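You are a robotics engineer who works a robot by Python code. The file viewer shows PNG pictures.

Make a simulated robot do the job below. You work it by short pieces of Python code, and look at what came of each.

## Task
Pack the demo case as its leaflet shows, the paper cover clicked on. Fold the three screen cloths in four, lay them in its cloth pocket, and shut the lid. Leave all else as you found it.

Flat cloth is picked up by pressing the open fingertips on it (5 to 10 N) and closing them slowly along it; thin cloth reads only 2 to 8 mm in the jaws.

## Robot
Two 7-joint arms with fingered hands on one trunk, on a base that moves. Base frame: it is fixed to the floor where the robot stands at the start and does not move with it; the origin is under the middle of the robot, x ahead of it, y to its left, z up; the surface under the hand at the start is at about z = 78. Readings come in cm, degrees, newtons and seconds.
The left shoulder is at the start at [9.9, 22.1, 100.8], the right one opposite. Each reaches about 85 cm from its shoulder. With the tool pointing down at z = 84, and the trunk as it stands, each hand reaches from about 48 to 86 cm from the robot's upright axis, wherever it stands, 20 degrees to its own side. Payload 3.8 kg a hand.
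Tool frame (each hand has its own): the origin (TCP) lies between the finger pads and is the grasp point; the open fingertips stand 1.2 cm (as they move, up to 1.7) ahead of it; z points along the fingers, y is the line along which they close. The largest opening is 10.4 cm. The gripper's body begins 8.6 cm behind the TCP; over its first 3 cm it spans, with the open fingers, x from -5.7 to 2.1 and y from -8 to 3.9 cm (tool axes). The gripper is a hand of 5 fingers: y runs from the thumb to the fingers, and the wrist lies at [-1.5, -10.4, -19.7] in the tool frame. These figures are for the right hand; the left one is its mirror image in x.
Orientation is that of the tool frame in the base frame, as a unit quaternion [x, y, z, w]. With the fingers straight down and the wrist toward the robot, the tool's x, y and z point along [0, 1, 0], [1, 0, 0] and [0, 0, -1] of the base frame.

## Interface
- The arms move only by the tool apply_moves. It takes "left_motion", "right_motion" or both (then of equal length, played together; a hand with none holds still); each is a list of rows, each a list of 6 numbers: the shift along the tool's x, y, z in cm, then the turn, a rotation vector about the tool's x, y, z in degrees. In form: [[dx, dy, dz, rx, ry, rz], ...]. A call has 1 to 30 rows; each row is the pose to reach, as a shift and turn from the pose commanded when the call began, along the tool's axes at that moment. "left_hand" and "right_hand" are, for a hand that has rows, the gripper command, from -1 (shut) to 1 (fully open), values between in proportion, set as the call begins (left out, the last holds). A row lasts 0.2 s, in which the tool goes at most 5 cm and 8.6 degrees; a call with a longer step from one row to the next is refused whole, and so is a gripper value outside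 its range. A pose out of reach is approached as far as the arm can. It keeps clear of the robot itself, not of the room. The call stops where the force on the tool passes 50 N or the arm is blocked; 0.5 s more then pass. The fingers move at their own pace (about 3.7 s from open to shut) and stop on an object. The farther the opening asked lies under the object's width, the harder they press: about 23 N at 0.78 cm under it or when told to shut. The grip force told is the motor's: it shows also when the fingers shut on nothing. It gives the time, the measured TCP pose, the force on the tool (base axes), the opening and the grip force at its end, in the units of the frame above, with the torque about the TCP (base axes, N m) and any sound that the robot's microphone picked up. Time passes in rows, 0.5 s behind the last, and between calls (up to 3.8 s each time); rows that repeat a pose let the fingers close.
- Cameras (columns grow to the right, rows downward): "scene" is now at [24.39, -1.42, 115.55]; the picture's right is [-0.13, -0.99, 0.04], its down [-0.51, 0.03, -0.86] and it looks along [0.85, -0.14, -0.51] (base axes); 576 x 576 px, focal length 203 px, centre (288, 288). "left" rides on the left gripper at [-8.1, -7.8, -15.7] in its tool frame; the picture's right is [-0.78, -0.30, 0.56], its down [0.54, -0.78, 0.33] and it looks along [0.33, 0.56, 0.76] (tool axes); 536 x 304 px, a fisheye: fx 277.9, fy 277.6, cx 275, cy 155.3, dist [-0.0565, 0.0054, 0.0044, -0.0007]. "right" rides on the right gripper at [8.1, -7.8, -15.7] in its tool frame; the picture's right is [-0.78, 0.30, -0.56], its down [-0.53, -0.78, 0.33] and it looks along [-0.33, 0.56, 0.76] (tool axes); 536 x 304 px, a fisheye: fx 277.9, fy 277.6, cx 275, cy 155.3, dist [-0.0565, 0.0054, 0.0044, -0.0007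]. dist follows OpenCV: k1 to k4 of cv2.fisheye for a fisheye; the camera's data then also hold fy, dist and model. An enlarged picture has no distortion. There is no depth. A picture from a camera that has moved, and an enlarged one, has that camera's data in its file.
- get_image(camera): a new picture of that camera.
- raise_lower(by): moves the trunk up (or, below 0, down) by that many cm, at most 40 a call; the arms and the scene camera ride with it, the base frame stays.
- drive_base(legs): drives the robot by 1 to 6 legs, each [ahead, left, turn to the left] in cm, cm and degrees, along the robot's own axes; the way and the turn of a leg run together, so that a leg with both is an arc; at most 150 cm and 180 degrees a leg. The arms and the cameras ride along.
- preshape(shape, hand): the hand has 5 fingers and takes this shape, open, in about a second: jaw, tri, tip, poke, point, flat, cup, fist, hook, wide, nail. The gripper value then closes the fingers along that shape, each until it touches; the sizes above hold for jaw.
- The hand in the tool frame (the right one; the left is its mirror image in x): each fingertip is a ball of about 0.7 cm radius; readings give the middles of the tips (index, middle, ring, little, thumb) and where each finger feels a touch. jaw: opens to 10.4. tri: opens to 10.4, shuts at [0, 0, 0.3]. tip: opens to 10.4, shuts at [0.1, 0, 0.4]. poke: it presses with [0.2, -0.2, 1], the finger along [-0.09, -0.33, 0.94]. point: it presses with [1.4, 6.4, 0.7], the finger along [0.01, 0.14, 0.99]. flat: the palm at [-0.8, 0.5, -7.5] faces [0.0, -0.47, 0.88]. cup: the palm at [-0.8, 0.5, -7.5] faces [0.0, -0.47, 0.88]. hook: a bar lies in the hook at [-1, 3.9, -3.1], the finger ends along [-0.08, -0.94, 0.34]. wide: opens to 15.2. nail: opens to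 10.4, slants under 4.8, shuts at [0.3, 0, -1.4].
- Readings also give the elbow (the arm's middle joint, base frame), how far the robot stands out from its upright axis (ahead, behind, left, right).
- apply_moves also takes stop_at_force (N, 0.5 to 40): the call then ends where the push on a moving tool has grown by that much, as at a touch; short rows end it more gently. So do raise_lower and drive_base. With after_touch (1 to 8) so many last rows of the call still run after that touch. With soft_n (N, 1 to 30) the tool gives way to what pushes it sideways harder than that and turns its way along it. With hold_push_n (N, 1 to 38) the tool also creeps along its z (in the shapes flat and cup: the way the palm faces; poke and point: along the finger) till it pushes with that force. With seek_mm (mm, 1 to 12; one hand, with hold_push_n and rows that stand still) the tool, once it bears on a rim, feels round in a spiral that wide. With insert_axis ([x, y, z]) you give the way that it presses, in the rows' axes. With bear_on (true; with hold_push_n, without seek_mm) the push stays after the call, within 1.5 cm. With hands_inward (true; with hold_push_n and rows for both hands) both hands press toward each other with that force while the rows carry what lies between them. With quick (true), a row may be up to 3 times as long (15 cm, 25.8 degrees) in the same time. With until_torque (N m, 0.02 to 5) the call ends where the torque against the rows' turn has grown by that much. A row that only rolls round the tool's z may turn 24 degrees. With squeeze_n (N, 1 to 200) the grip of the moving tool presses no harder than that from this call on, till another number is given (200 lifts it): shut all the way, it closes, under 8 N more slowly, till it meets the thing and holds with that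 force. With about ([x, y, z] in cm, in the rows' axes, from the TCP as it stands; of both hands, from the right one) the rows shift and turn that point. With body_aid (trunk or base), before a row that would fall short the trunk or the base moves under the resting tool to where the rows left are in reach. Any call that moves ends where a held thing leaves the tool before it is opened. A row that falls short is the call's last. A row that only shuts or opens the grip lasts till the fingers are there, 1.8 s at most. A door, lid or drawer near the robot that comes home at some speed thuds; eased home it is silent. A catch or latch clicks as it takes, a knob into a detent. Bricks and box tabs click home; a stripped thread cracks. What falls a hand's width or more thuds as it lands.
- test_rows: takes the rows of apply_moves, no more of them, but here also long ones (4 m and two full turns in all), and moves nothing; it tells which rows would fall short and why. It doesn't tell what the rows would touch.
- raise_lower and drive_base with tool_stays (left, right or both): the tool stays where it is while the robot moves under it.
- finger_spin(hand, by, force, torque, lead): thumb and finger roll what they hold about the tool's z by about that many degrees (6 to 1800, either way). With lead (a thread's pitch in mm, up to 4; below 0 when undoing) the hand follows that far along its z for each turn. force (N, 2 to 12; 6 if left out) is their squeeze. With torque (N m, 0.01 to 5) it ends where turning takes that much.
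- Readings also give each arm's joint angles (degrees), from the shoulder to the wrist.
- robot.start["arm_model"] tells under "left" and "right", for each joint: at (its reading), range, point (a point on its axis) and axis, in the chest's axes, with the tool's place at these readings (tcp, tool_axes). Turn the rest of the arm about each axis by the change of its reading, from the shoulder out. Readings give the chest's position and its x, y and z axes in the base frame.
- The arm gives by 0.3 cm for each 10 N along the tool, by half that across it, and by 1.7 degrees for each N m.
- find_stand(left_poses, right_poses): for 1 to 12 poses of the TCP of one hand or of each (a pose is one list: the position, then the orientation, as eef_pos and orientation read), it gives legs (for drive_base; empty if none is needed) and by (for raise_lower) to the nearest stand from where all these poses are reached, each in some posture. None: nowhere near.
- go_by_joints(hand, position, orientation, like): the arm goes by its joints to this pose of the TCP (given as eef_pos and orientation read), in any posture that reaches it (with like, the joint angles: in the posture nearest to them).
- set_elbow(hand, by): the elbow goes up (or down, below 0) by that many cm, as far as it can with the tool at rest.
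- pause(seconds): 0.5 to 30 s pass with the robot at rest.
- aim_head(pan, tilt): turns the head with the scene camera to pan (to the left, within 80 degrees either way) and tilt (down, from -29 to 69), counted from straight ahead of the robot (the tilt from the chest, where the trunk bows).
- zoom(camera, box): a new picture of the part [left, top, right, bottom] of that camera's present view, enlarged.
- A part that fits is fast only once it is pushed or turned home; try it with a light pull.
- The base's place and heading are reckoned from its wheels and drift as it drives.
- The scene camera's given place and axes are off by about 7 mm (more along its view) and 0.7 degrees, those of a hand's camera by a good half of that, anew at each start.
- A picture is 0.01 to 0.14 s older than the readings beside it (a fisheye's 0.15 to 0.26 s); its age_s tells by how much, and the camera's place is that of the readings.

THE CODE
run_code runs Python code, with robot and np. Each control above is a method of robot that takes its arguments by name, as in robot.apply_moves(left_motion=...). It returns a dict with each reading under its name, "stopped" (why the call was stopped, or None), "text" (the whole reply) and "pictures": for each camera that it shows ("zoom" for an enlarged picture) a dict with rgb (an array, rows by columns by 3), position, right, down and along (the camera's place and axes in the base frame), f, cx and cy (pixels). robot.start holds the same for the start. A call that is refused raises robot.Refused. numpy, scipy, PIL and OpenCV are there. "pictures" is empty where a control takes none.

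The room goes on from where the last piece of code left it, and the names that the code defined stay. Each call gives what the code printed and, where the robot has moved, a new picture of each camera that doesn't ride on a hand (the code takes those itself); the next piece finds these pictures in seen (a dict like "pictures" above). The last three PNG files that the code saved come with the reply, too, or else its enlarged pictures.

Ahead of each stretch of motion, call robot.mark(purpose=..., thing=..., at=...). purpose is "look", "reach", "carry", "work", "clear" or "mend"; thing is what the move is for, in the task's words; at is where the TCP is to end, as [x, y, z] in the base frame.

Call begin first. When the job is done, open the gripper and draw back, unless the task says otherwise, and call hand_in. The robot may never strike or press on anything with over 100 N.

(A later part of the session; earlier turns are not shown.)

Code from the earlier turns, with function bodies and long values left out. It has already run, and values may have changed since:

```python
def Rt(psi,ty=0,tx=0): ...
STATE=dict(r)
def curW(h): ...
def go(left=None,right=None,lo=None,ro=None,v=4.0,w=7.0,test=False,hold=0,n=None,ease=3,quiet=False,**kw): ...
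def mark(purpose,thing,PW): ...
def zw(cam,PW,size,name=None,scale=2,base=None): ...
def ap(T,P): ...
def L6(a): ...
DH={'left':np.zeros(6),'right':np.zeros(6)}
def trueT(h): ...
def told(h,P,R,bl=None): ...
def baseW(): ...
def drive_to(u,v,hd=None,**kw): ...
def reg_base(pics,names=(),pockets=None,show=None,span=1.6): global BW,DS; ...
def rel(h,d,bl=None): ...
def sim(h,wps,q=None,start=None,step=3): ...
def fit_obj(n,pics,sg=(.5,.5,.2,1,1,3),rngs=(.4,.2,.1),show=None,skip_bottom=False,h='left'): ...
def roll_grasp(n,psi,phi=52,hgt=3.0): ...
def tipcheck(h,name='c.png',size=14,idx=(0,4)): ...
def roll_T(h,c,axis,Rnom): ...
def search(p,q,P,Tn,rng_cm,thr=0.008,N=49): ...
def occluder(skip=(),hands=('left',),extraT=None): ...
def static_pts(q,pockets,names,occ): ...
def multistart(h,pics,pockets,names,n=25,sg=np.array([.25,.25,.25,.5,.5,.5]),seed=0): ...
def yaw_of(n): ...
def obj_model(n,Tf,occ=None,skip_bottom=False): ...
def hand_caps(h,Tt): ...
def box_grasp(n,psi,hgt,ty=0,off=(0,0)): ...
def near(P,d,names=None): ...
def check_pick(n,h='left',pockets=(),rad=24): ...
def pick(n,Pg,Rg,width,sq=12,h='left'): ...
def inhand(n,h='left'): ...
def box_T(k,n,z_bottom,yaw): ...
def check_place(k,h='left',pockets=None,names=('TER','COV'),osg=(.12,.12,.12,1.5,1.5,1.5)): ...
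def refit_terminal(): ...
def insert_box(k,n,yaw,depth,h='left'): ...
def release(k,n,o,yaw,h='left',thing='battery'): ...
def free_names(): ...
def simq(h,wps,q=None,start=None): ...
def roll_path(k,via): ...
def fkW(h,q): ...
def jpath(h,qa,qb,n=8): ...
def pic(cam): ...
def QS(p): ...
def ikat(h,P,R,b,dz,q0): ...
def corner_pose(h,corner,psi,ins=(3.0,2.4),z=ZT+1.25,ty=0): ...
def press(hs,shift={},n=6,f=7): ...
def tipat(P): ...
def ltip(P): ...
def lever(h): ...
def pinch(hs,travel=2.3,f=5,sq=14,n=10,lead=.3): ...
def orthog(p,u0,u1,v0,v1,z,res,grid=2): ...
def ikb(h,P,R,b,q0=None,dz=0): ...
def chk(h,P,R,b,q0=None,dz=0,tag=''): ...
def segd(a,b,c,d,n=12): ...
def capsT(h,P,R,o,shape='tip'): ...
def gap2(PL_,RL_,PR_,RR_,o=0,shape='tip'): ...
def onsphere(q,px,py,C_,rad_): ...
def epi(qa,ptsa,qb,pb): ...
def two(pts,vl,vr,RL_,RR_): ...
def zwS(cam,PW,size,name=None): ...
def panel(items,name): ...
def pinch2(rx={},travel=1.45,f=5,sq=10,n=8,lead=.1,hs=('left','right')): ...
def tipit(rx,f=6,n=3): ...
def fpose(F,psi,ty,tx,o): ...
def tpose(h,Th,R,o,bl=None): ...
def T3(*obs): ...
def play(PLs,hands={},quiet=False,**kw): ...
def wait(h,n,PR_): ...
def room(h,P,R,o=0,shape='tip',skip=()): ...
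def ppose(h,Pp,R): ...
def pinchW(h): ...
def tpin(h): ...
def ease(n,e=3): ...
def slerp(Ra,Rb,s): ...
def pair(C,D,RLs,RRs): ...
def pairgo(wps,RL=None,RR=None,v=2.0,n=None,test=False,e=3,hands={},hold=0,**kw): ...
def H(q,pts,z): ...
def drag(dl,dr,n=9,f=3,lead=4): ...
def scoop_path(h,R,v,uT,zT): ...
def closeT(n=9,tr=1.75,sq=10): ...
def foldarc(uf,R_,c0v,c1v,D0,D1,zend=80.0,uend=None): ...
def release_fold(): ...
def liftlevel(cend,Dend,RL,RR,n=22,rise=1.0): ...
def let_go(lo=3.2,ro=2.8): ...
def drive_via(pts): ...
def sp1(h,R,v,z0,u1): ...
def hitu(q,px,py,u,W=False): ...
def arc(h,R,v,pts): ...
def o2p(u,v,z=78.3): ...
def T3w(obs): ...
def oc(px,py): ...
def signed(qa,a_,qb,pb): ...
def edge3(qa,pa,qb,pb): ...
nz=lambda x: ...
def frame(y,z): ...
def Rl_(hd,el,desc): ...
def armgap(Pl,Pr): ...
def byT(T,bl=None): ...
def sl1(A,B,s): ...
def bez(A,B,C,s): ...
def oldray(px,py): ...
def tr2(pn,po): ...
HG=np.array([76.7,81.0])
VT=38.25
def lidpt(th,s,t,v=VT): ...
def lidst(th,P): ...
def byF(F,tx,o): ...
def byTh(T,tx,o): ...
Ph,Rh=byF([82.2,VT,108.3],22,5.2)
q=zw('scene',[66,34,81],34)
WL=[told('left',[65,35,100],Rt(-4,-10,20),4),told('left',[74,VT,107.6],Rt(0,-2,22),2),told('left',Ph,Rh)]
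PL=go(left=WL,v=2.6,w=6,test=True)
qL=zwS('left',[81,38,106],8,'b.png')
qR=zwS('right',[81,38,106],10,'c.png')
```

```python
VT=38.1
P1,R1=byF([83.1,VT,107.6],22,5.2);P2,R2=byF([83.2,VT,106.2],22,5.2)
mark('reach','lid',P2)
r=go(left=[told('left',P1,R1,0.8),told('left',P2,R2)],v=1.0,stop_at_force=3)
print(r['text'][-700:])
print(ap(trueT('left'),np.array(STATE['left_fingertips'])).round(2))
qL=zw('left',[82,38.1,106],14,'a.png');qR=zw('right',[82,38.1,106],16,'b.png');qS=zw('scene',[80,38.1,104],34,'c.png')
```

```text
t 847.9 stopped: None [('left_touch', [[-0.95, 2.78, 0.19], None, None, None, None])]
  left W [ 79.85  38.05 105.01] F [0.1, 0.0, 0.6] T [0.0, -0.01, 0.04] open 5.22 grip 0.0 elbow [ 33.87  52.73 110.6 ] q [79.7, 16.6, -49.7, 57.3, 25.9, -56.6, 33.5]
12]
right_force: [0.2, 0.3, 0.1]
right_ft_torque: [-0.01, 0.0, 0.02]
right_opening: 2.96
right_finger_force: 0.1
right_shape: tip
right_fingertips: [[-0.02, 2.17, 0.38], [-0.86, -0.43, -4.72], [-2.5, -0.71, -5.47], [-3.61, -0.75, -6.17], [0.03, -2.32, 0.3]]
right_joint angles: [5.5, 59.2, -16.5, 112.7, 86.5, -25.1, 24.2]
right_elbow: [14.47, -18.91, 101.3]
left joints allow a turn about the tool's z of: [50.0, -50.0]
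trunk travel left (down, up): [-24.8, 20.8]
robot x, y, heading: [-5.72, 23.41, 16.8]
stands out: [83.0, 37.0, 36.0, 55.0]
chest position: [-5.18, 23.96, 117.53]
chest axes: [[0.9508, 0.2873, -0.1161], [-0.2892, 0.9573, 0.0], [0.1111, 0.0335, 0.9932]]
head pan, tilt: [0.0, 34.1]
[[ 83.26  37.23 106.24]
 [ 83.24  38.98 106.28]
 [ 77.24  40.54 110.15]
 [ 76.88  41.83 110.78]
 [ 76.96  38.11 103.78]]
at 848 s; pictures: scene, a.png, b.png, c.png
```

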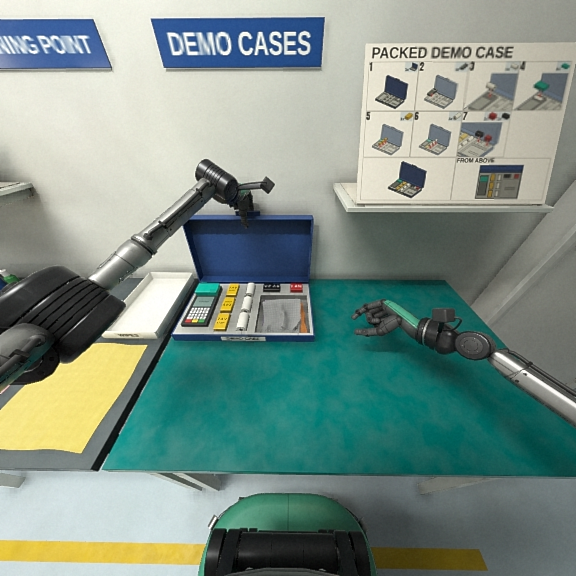

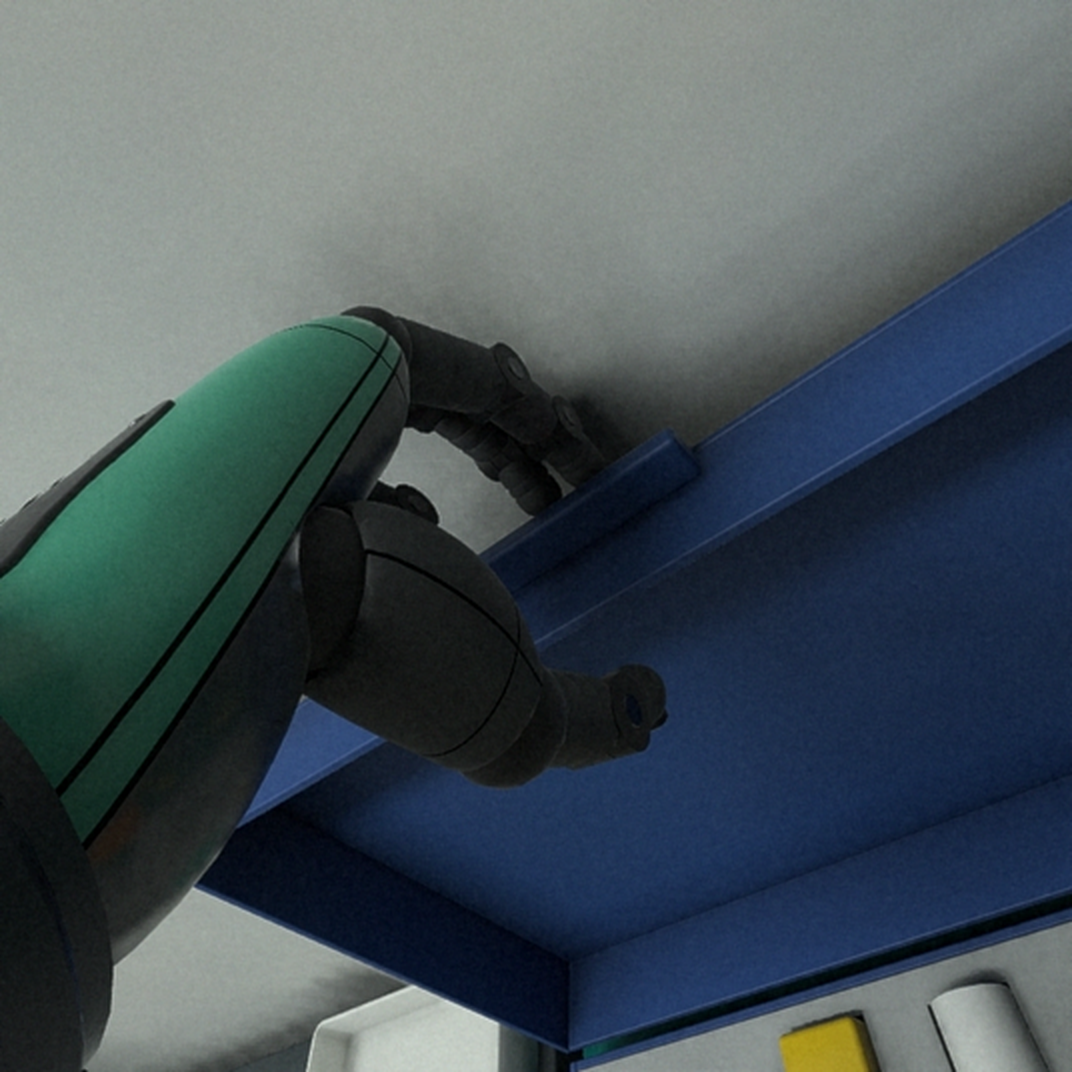

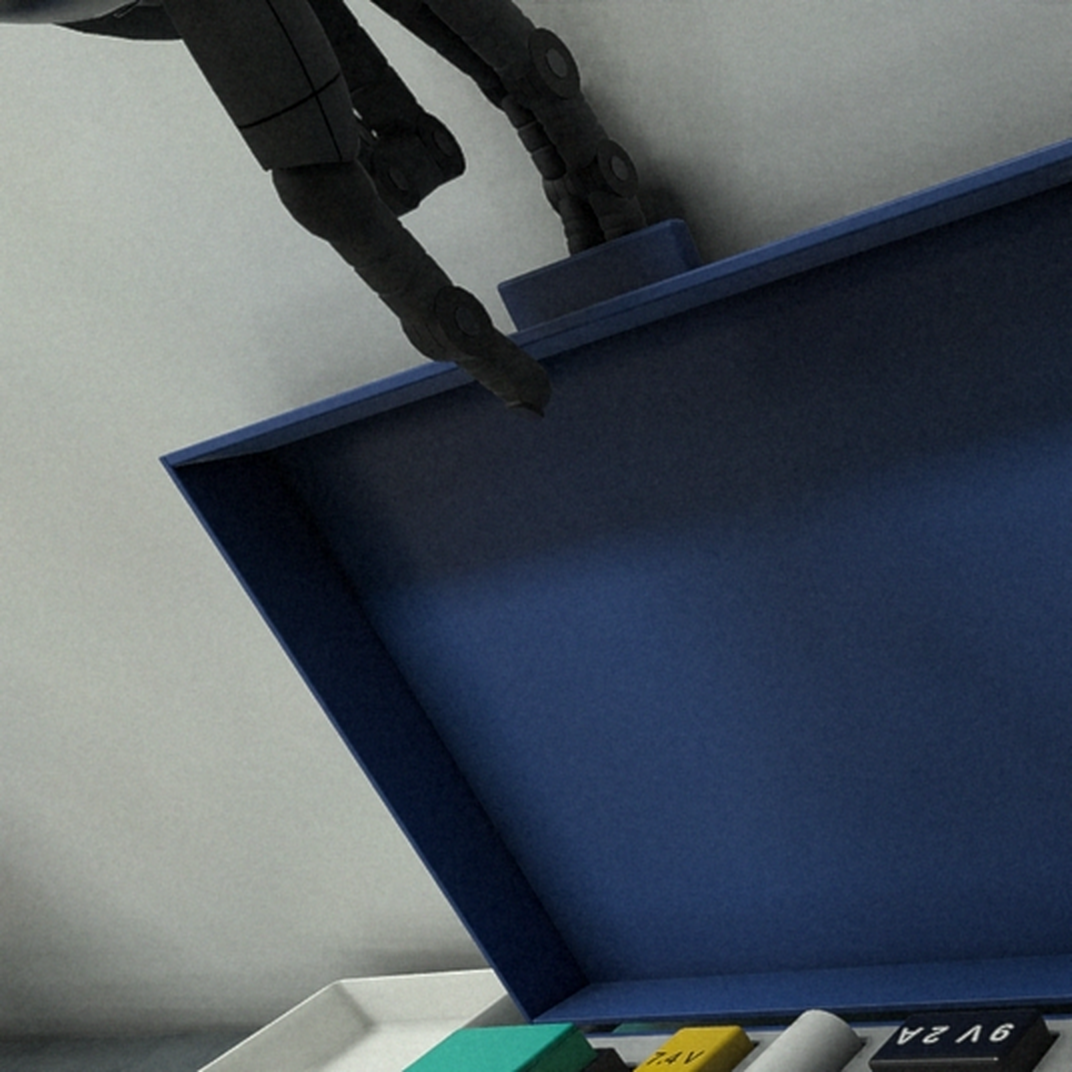

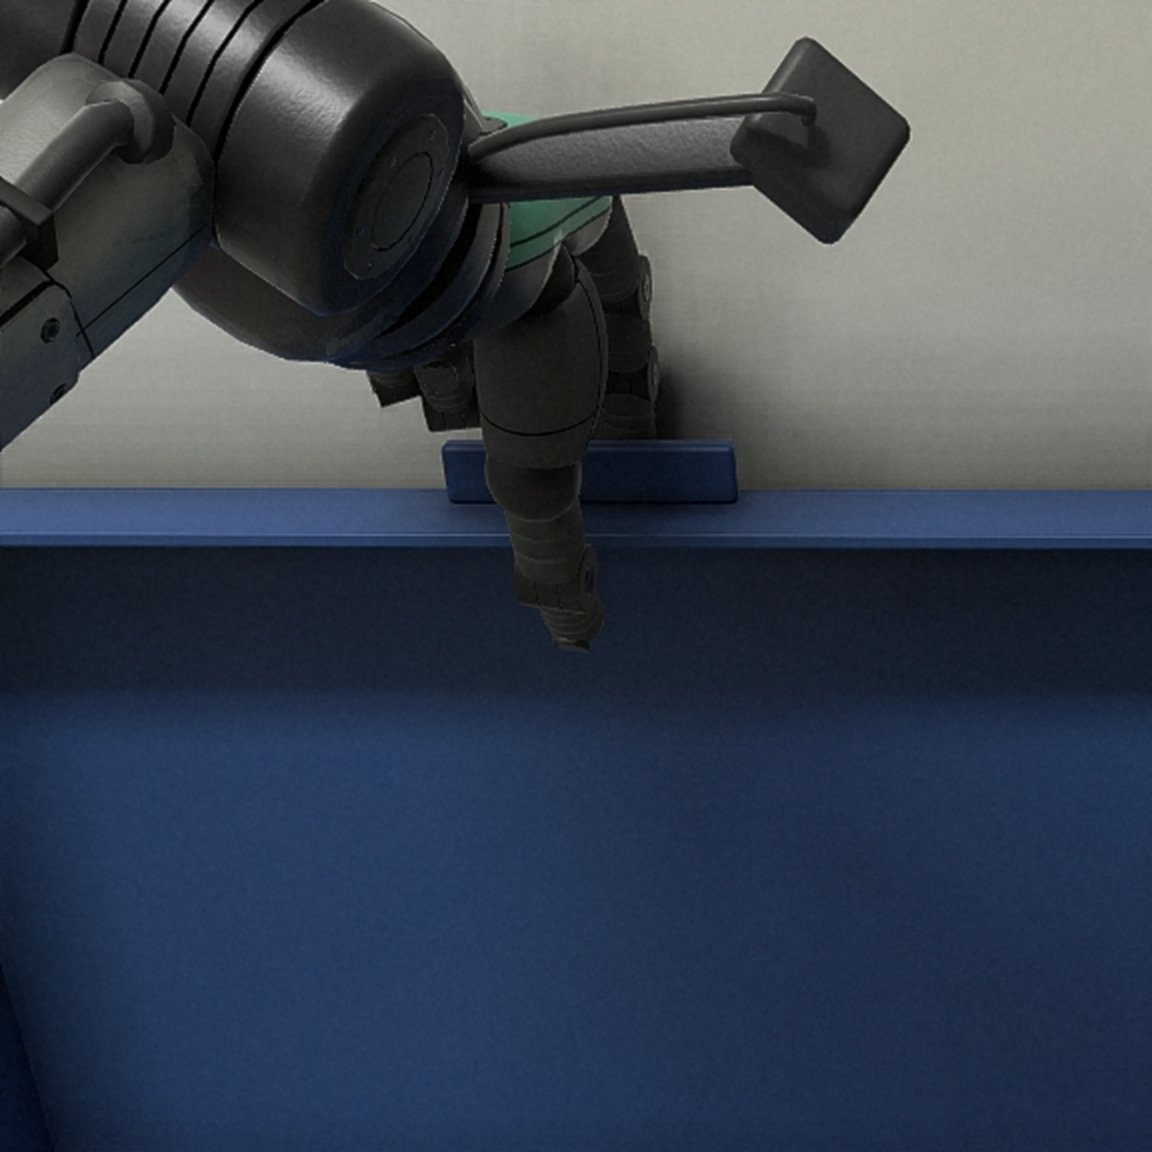

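```python
print(lidst(95,ap(trueT('left'),np.array([[-0.95,2.78,0.19]]))[0]))
W=[]
for th,s,tx in [(94.5,25.4,20),(90,25.3,13),(86,25.3,6)]:
    P,R=byF(lidpt(th,s,4.35,VT),tx,5.2);W.append(told('left',P,R,0.5) if th>86 else told('left',P,R))
mark('work','lid',P)
r=go(left=W,v=0.8,w=3,stop_at_force=8)
ft=ap(trueT('left'),np.array(STATE['left_fingertips']));print(ft.round(2),[lidst(86,p) for p in ft[[0,1,4]]])
qL=zw('left',lidpt(86,25,3),14,'a.png');qR=zw('right',lidpt(86,25,3),16,'b.png');qS=zw('scene',[70,38.1,95],50,'c.png')
```

```text
[25.6   3.68]
t 850.5 stopped: None [('left_touch', [[-0.81, 2.65, 0.34], None, None, None, None])]
  left W [ 75.86  38.   106.28] F [0.4, 0.1, -0.1] T [0.0, -0.02, 0.02] open 5.14 grip 0.0 elbow [ 34.62  51.46 114.1 ] q [86.6, 13.8, -49.0, 51.3, 37.3, -73.4, 26.3]
[[ 79.26  37.13 106.48]
 [ 79.27  38.96 106.48]
 [ 74.7   40.47 111.99]
 [ 74.53  41.75 112.7 ]
 [ 72.66  38.05 105.95]] [array([25.24,  4.33]), array([25.24,  4.34]), array([25.17, -2.29])]
at 850 s; pictures: scene, a.png, b.png, c.png
```

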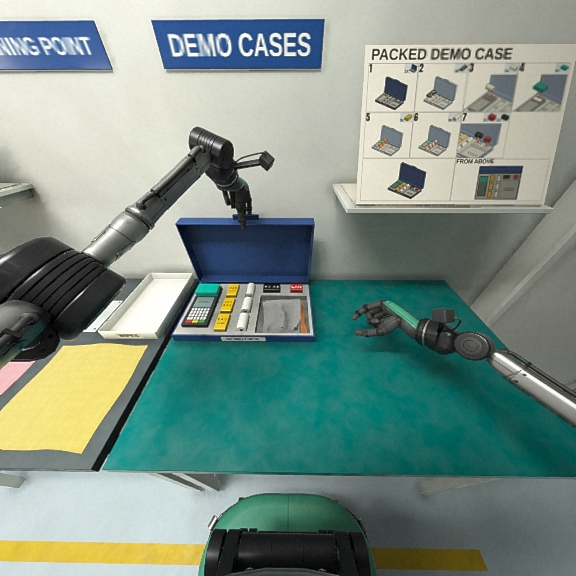

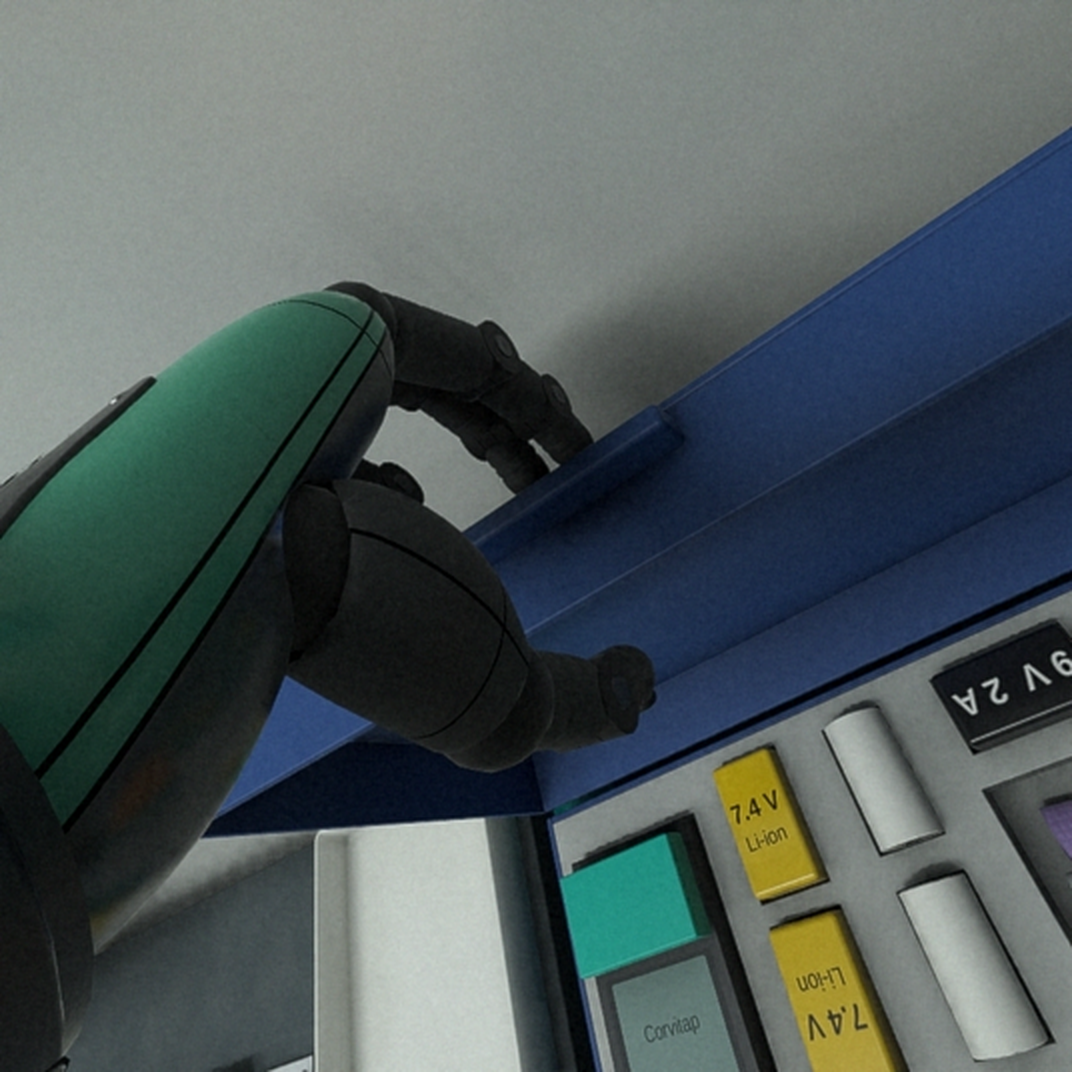

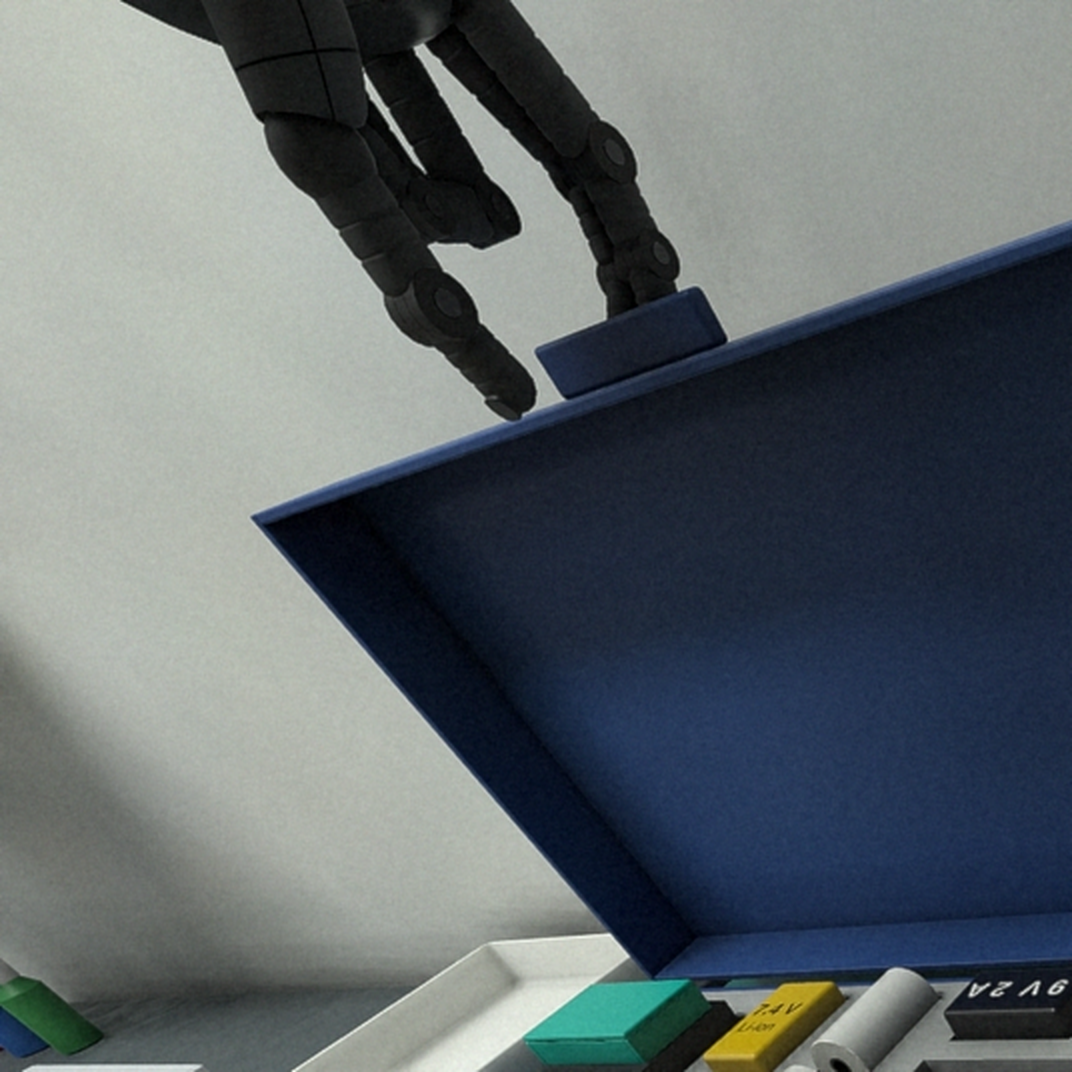

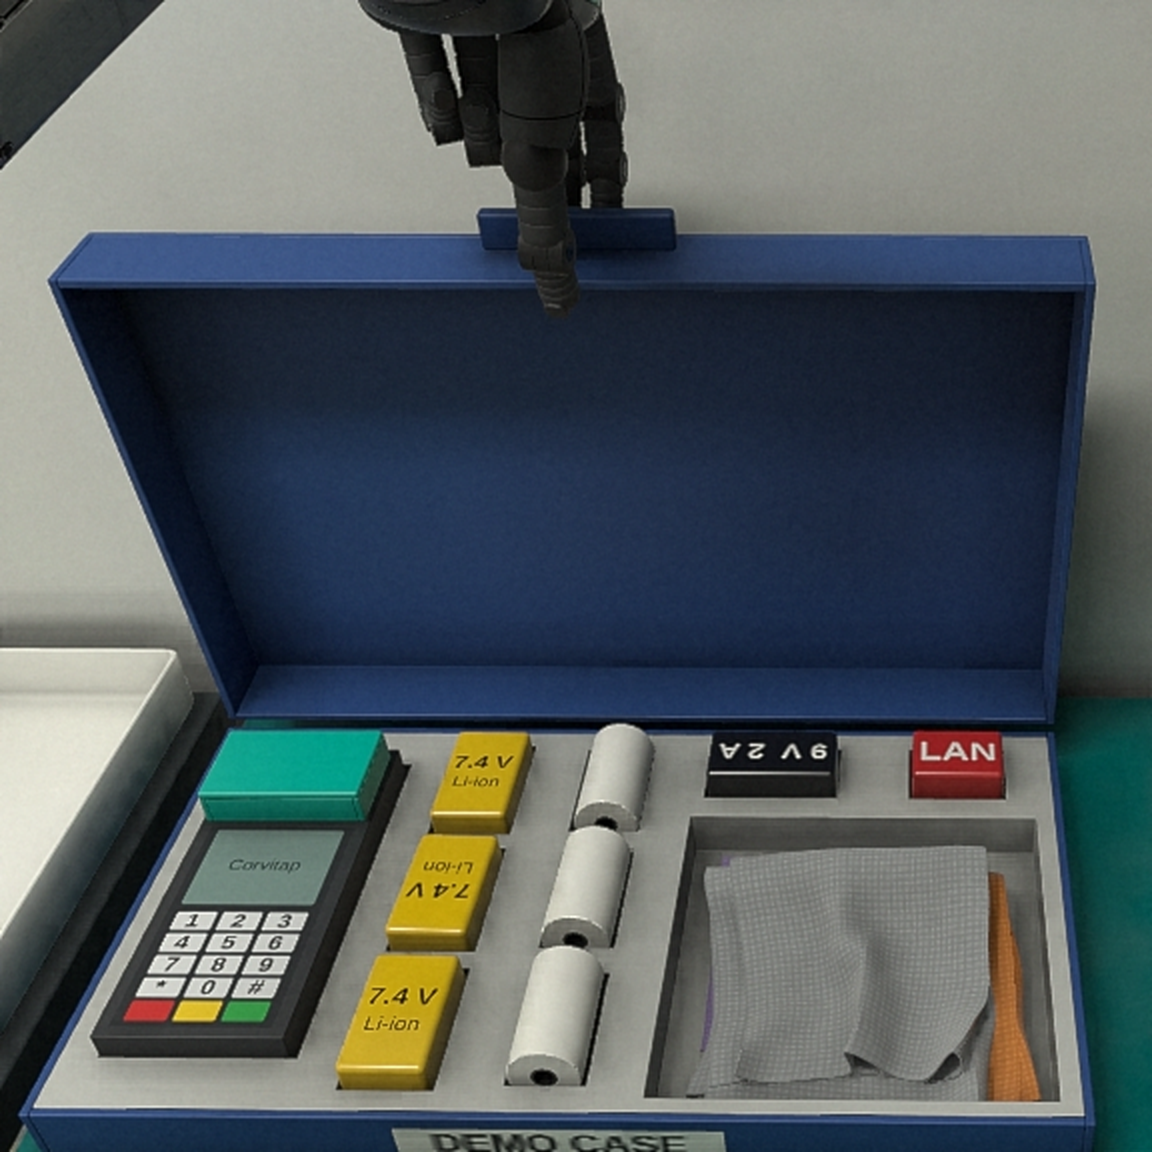

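```python
A=T3((qL,657,405),(qR,694,287))
B=T3w([(QS(qS),478,210,1),(qR,537,349,0)])
C=T3w([(QS(qS),675,210,1),(qR,680,291,0)])
Th=T3((qL,628,675),(qR,513,392))
for p in (A,B,C,Th): print(lidst(86,p))
```

```text
[ 78.14  34.07 106.67] [0.32 0.32]
[ 77.88  42.19 106.64] [np.float64(0.16), np.float64(0.16)]
[ 77.39  34.2  106.75] [np.float64(0.27), np.float64(0.27)]
[ 72.5   37.91 105.36] [0.15 0.15]
[25.5   3.22]
[25.5   2.97]
[25.64  2.48]
[24.6  -2.49]
at 850 s; pictures: none, as the robot has not moved
```

```python
W=[]
P,R=byF(lidpt(80,25.4,4.35,VT),6,2.3);W.append(told('left',P,R,0.6))
for th,t_,tx in [(74,1.3,12),(67,1.8,18),(60,2.05,24)]:
    P,R=byTh(lidpt(th,25.4,t_,VT),tx,2.3);W.append(told('left',P,R,0.8) if th>60 else told('left',P,R))
mark('work','lid',P)
r=go(left=W,lo=2.3,v=0.8,w=3,squeeze_n=200,stop_at_force=10)
ft=ap(trueT('left'),np.array(STATE['left_fingertips']));print(ft.round(2),[lidst(60,p) for p in ft[[0,1,4]]])
qL=zw('left',lidpt(60,25,3),14,'a.png');qR=zw('right',lidpt(60,25,3),16,'b.png');qS=zw('scene',[66,38.1,95],50,'c.png')
```

```text
t 853.2 stopped: stopped in row 7 (left hand): the held thing left the tool; the commanded pose is now the measured one [('left_touch', [None, None, None, None, [-0.06, -2.94, 0.99]])]
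  left W [ 71.53  37.81 107.11] F [-2.0, -1.4, 4.8] T [-0.07, 0.14, 0.05] open 2.72 grip 0.2 elbow [ 32.32  56.96 109.81] q [76.8, 25.0, -48.1, 79.3, 32.1, -75.8, 36.9]
[[ 73.57  36.97 107.49]
 [ 73.61  38.74 107.47]
 [ 69.59  40.34 112.55]
 [ 69.34  41.52 113.22]
 [ 68.88  37.87 106.28]] [array([24.51, 10.54]), array([24.46, 10.56]), array([25.8 ,  5.87])]
at 853 s; pictures: scene, a.png, b.png, c.png
```

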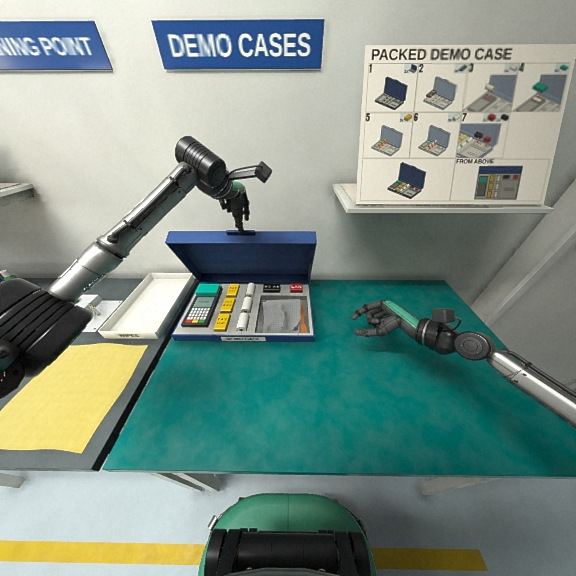

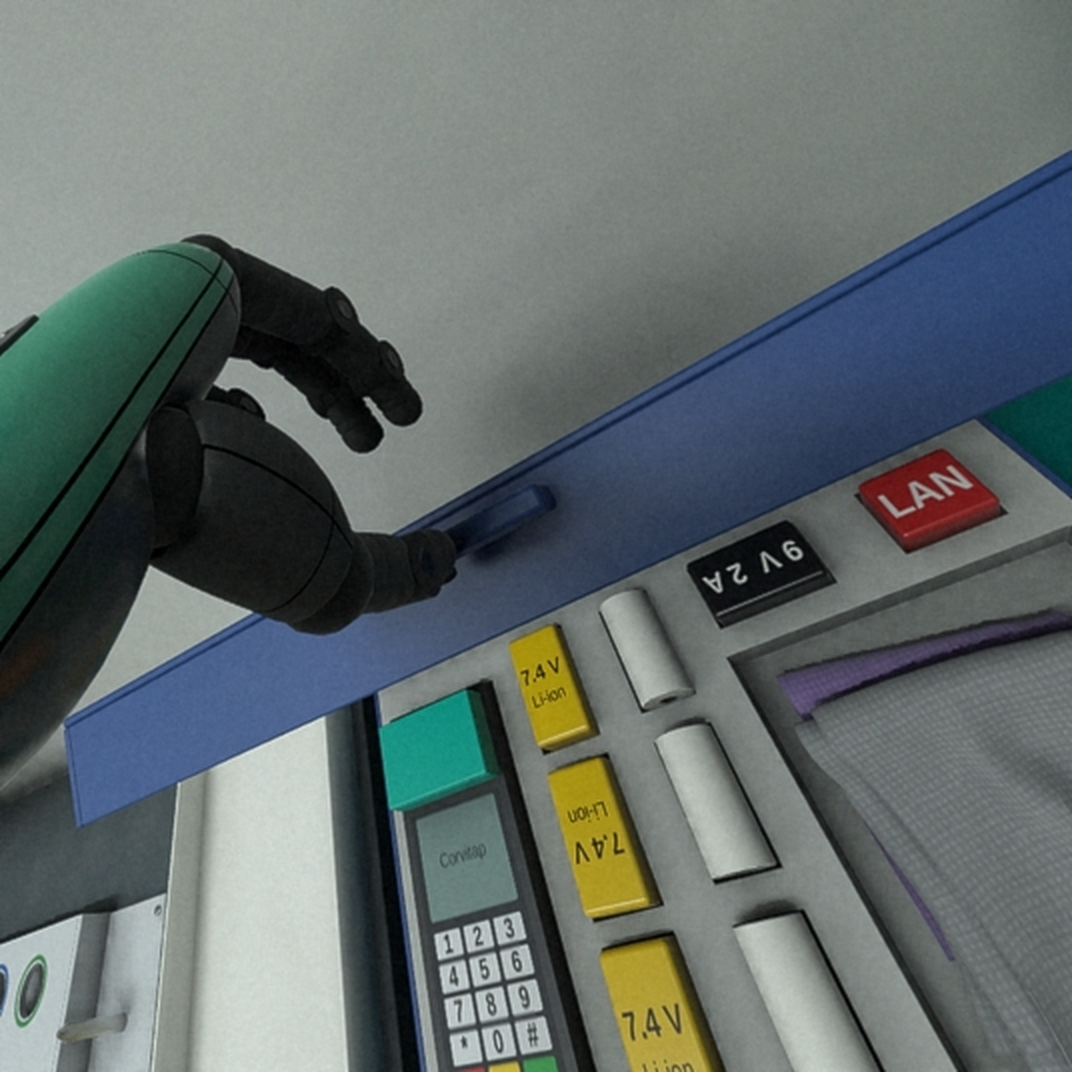

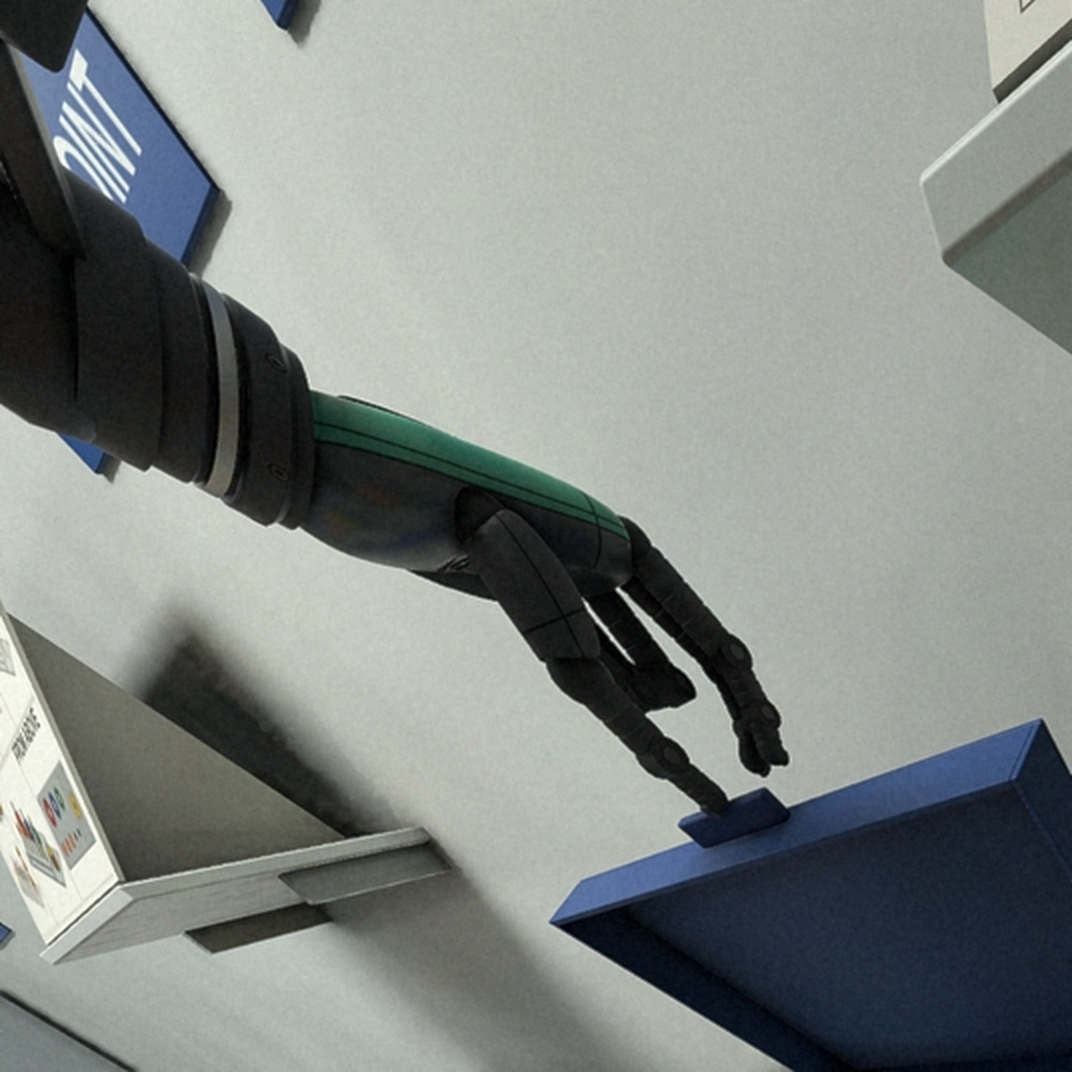

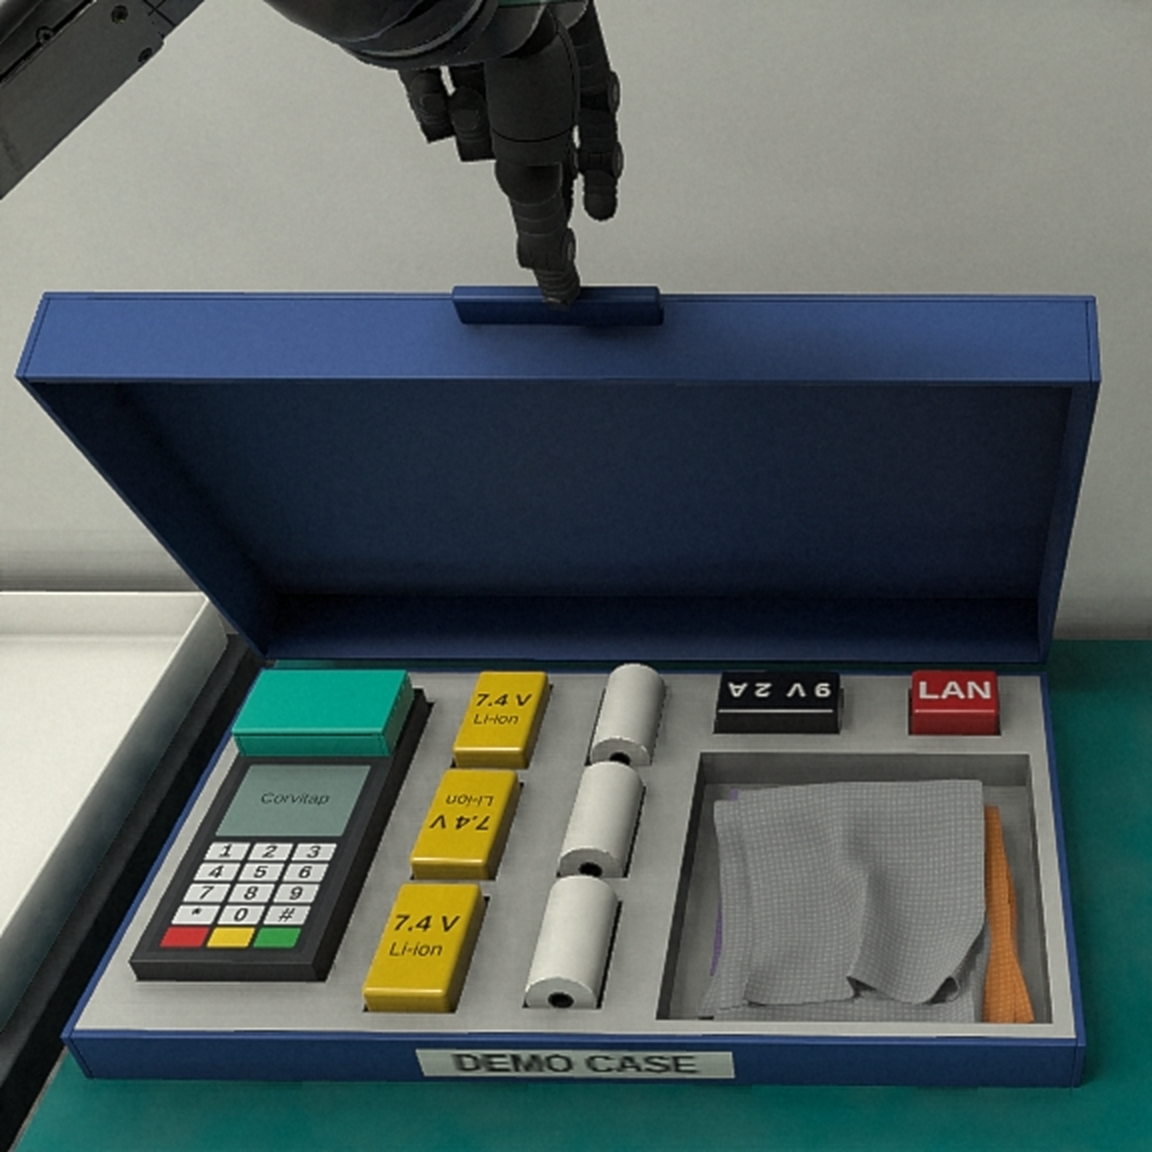

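```python
print(r['text'])
Tt=trueT('left');ftl=np.array(STATE['left_fingertips']);print(ftl)
cp=ap(Tt,np.array([[-0.06,-2.94,0.99]]))[0];print('contact',cp.round(2),'r',np.hypot(cp[0]-HG[0],cp[2]-HG[1]))
# rim corner right, top corner right
c1=T3w([(QS(qS),1100,381,1),(qR,1013,779,0)]);c2=T3w([(QS(qS),1096,297,1),(qR,1040,719,0)])
c3=T3w([(QS(qS),17,377,1),(qR,551,922,0),(qL,79,826,0)]);c4=T3w([(QS(qS),45,293,1),(qR,582,879,0),(qL,66,719,0)])
for c in (c1,c2,c3,c4): print(np.degrees(np.arctan2(c[2]-HG[1],HG[0]-c[0])).round(1),np.hypot(c[0]-HG[0],c[2]-HG[1]).round(2))
qL=zw('left',cp,6,'a.png');qR=zw('right',cp,8,'b.png');qS2=zw('scene',cp,12,'c.png')
```

```text
t: 853.2
left_eef_pos: [57.57, 56.72, 107.11]
left_orientation: [0.593, 0.795, 0.098, 0.078]
left_force: [-2.0, -1.4, 4.8]
left_ft_torque: [-0.07, 0.14, 0.05]
left_opening: 2.72
left_finger_force: 0.2
left_shape: tri
left_fingertips: [[-0.89, 1.9, 0.41], [0.88, 1.93, 0.43], [2.43, -0.7, -5.51], [3.6, -0.78, -6.23], [0.01, -2.95, 0.41]]
left_touch: [-, -, -, -, [-0.06, -2.94, 0.99]]
left_joint angles: [76.8, 25.0, -48.1, 79.3, 32.1, -75.8, 36.9]
left_elbow: [14.51, 63.79, 109.81]
right_eef_pos: [46.61, 21.29, 88.75]
right_orientation: [0.522, 0.728, 0.316, -0.312]
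right_force: [0.2, 0.1, -0.1]
right_ft_torque: [0.04, -0.02, 0.04]
right_opening: 2.96
right_finger_force: 0.2
right_shape: tip
right_fingertips: [[-0.02, 2.17, 0.38], [-0.86, -0.43, -4.72], [-2.5, -0.71, -5.47], [-3.61, -0.75, -6.17], [0.03, -2.32, 0.3]]
right_joint angles: [5.5, 59.0, -16.6, 112.5, 86.6, -25.1, 23.9]
right_elbow: [14.5, -18.9, 101.41]
left joints allow a turn about the tool's z of: [80.0, -80.0]
trunk travel left (down, up): [-24.9, 20.8]
robot x, y, heading: [-5.71, 23.41, 16.8]
stands out: [75.0, 37.0, 40.0, 54.0]
chest position: [-5.28, 23.91, 117.63]
chest axes: [[0.951, 0.2874, -0.1138], [-0.2893, 0.9573, 0.0003], [0.109, 0.0327, 0.9935]]
head pan, tilt: [0.0, 34.1]
stopped in row 7 (left hand): the held thing left the tool; the commanded pose is now the measured one
[[-0.89  1.9   0.41]
 [ 0.88  1.93  0.43]
 [ 2.43 -0.7  -5.51]
 [ 3.6  -0.78 -6.23]
 [ 0.01 -2.95  0.41]]
contact [ 69.03  37.8  105.72] r 25.883256949733585
[ 66.98  17.33 103.01] [np.float64(0.07), np.float64(0.07)]
[ 70.73  17.29 104.68] [np.float64(0.07), np.float64(0.07)]
[ 67.02  59.07 102.9 ] [np.float64(0.1), np.float64(0.1), np.float64(0.03)]
[ 70.86  59.08 104.6 ] [np.float64(0.06), np.float64(0.1), np.float64(0.06)]
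66.2 24.06
75.8 24.42
66.2 23.94
76.1 24.31
at 853 s; pictures: a.png, b.png, c.png
```

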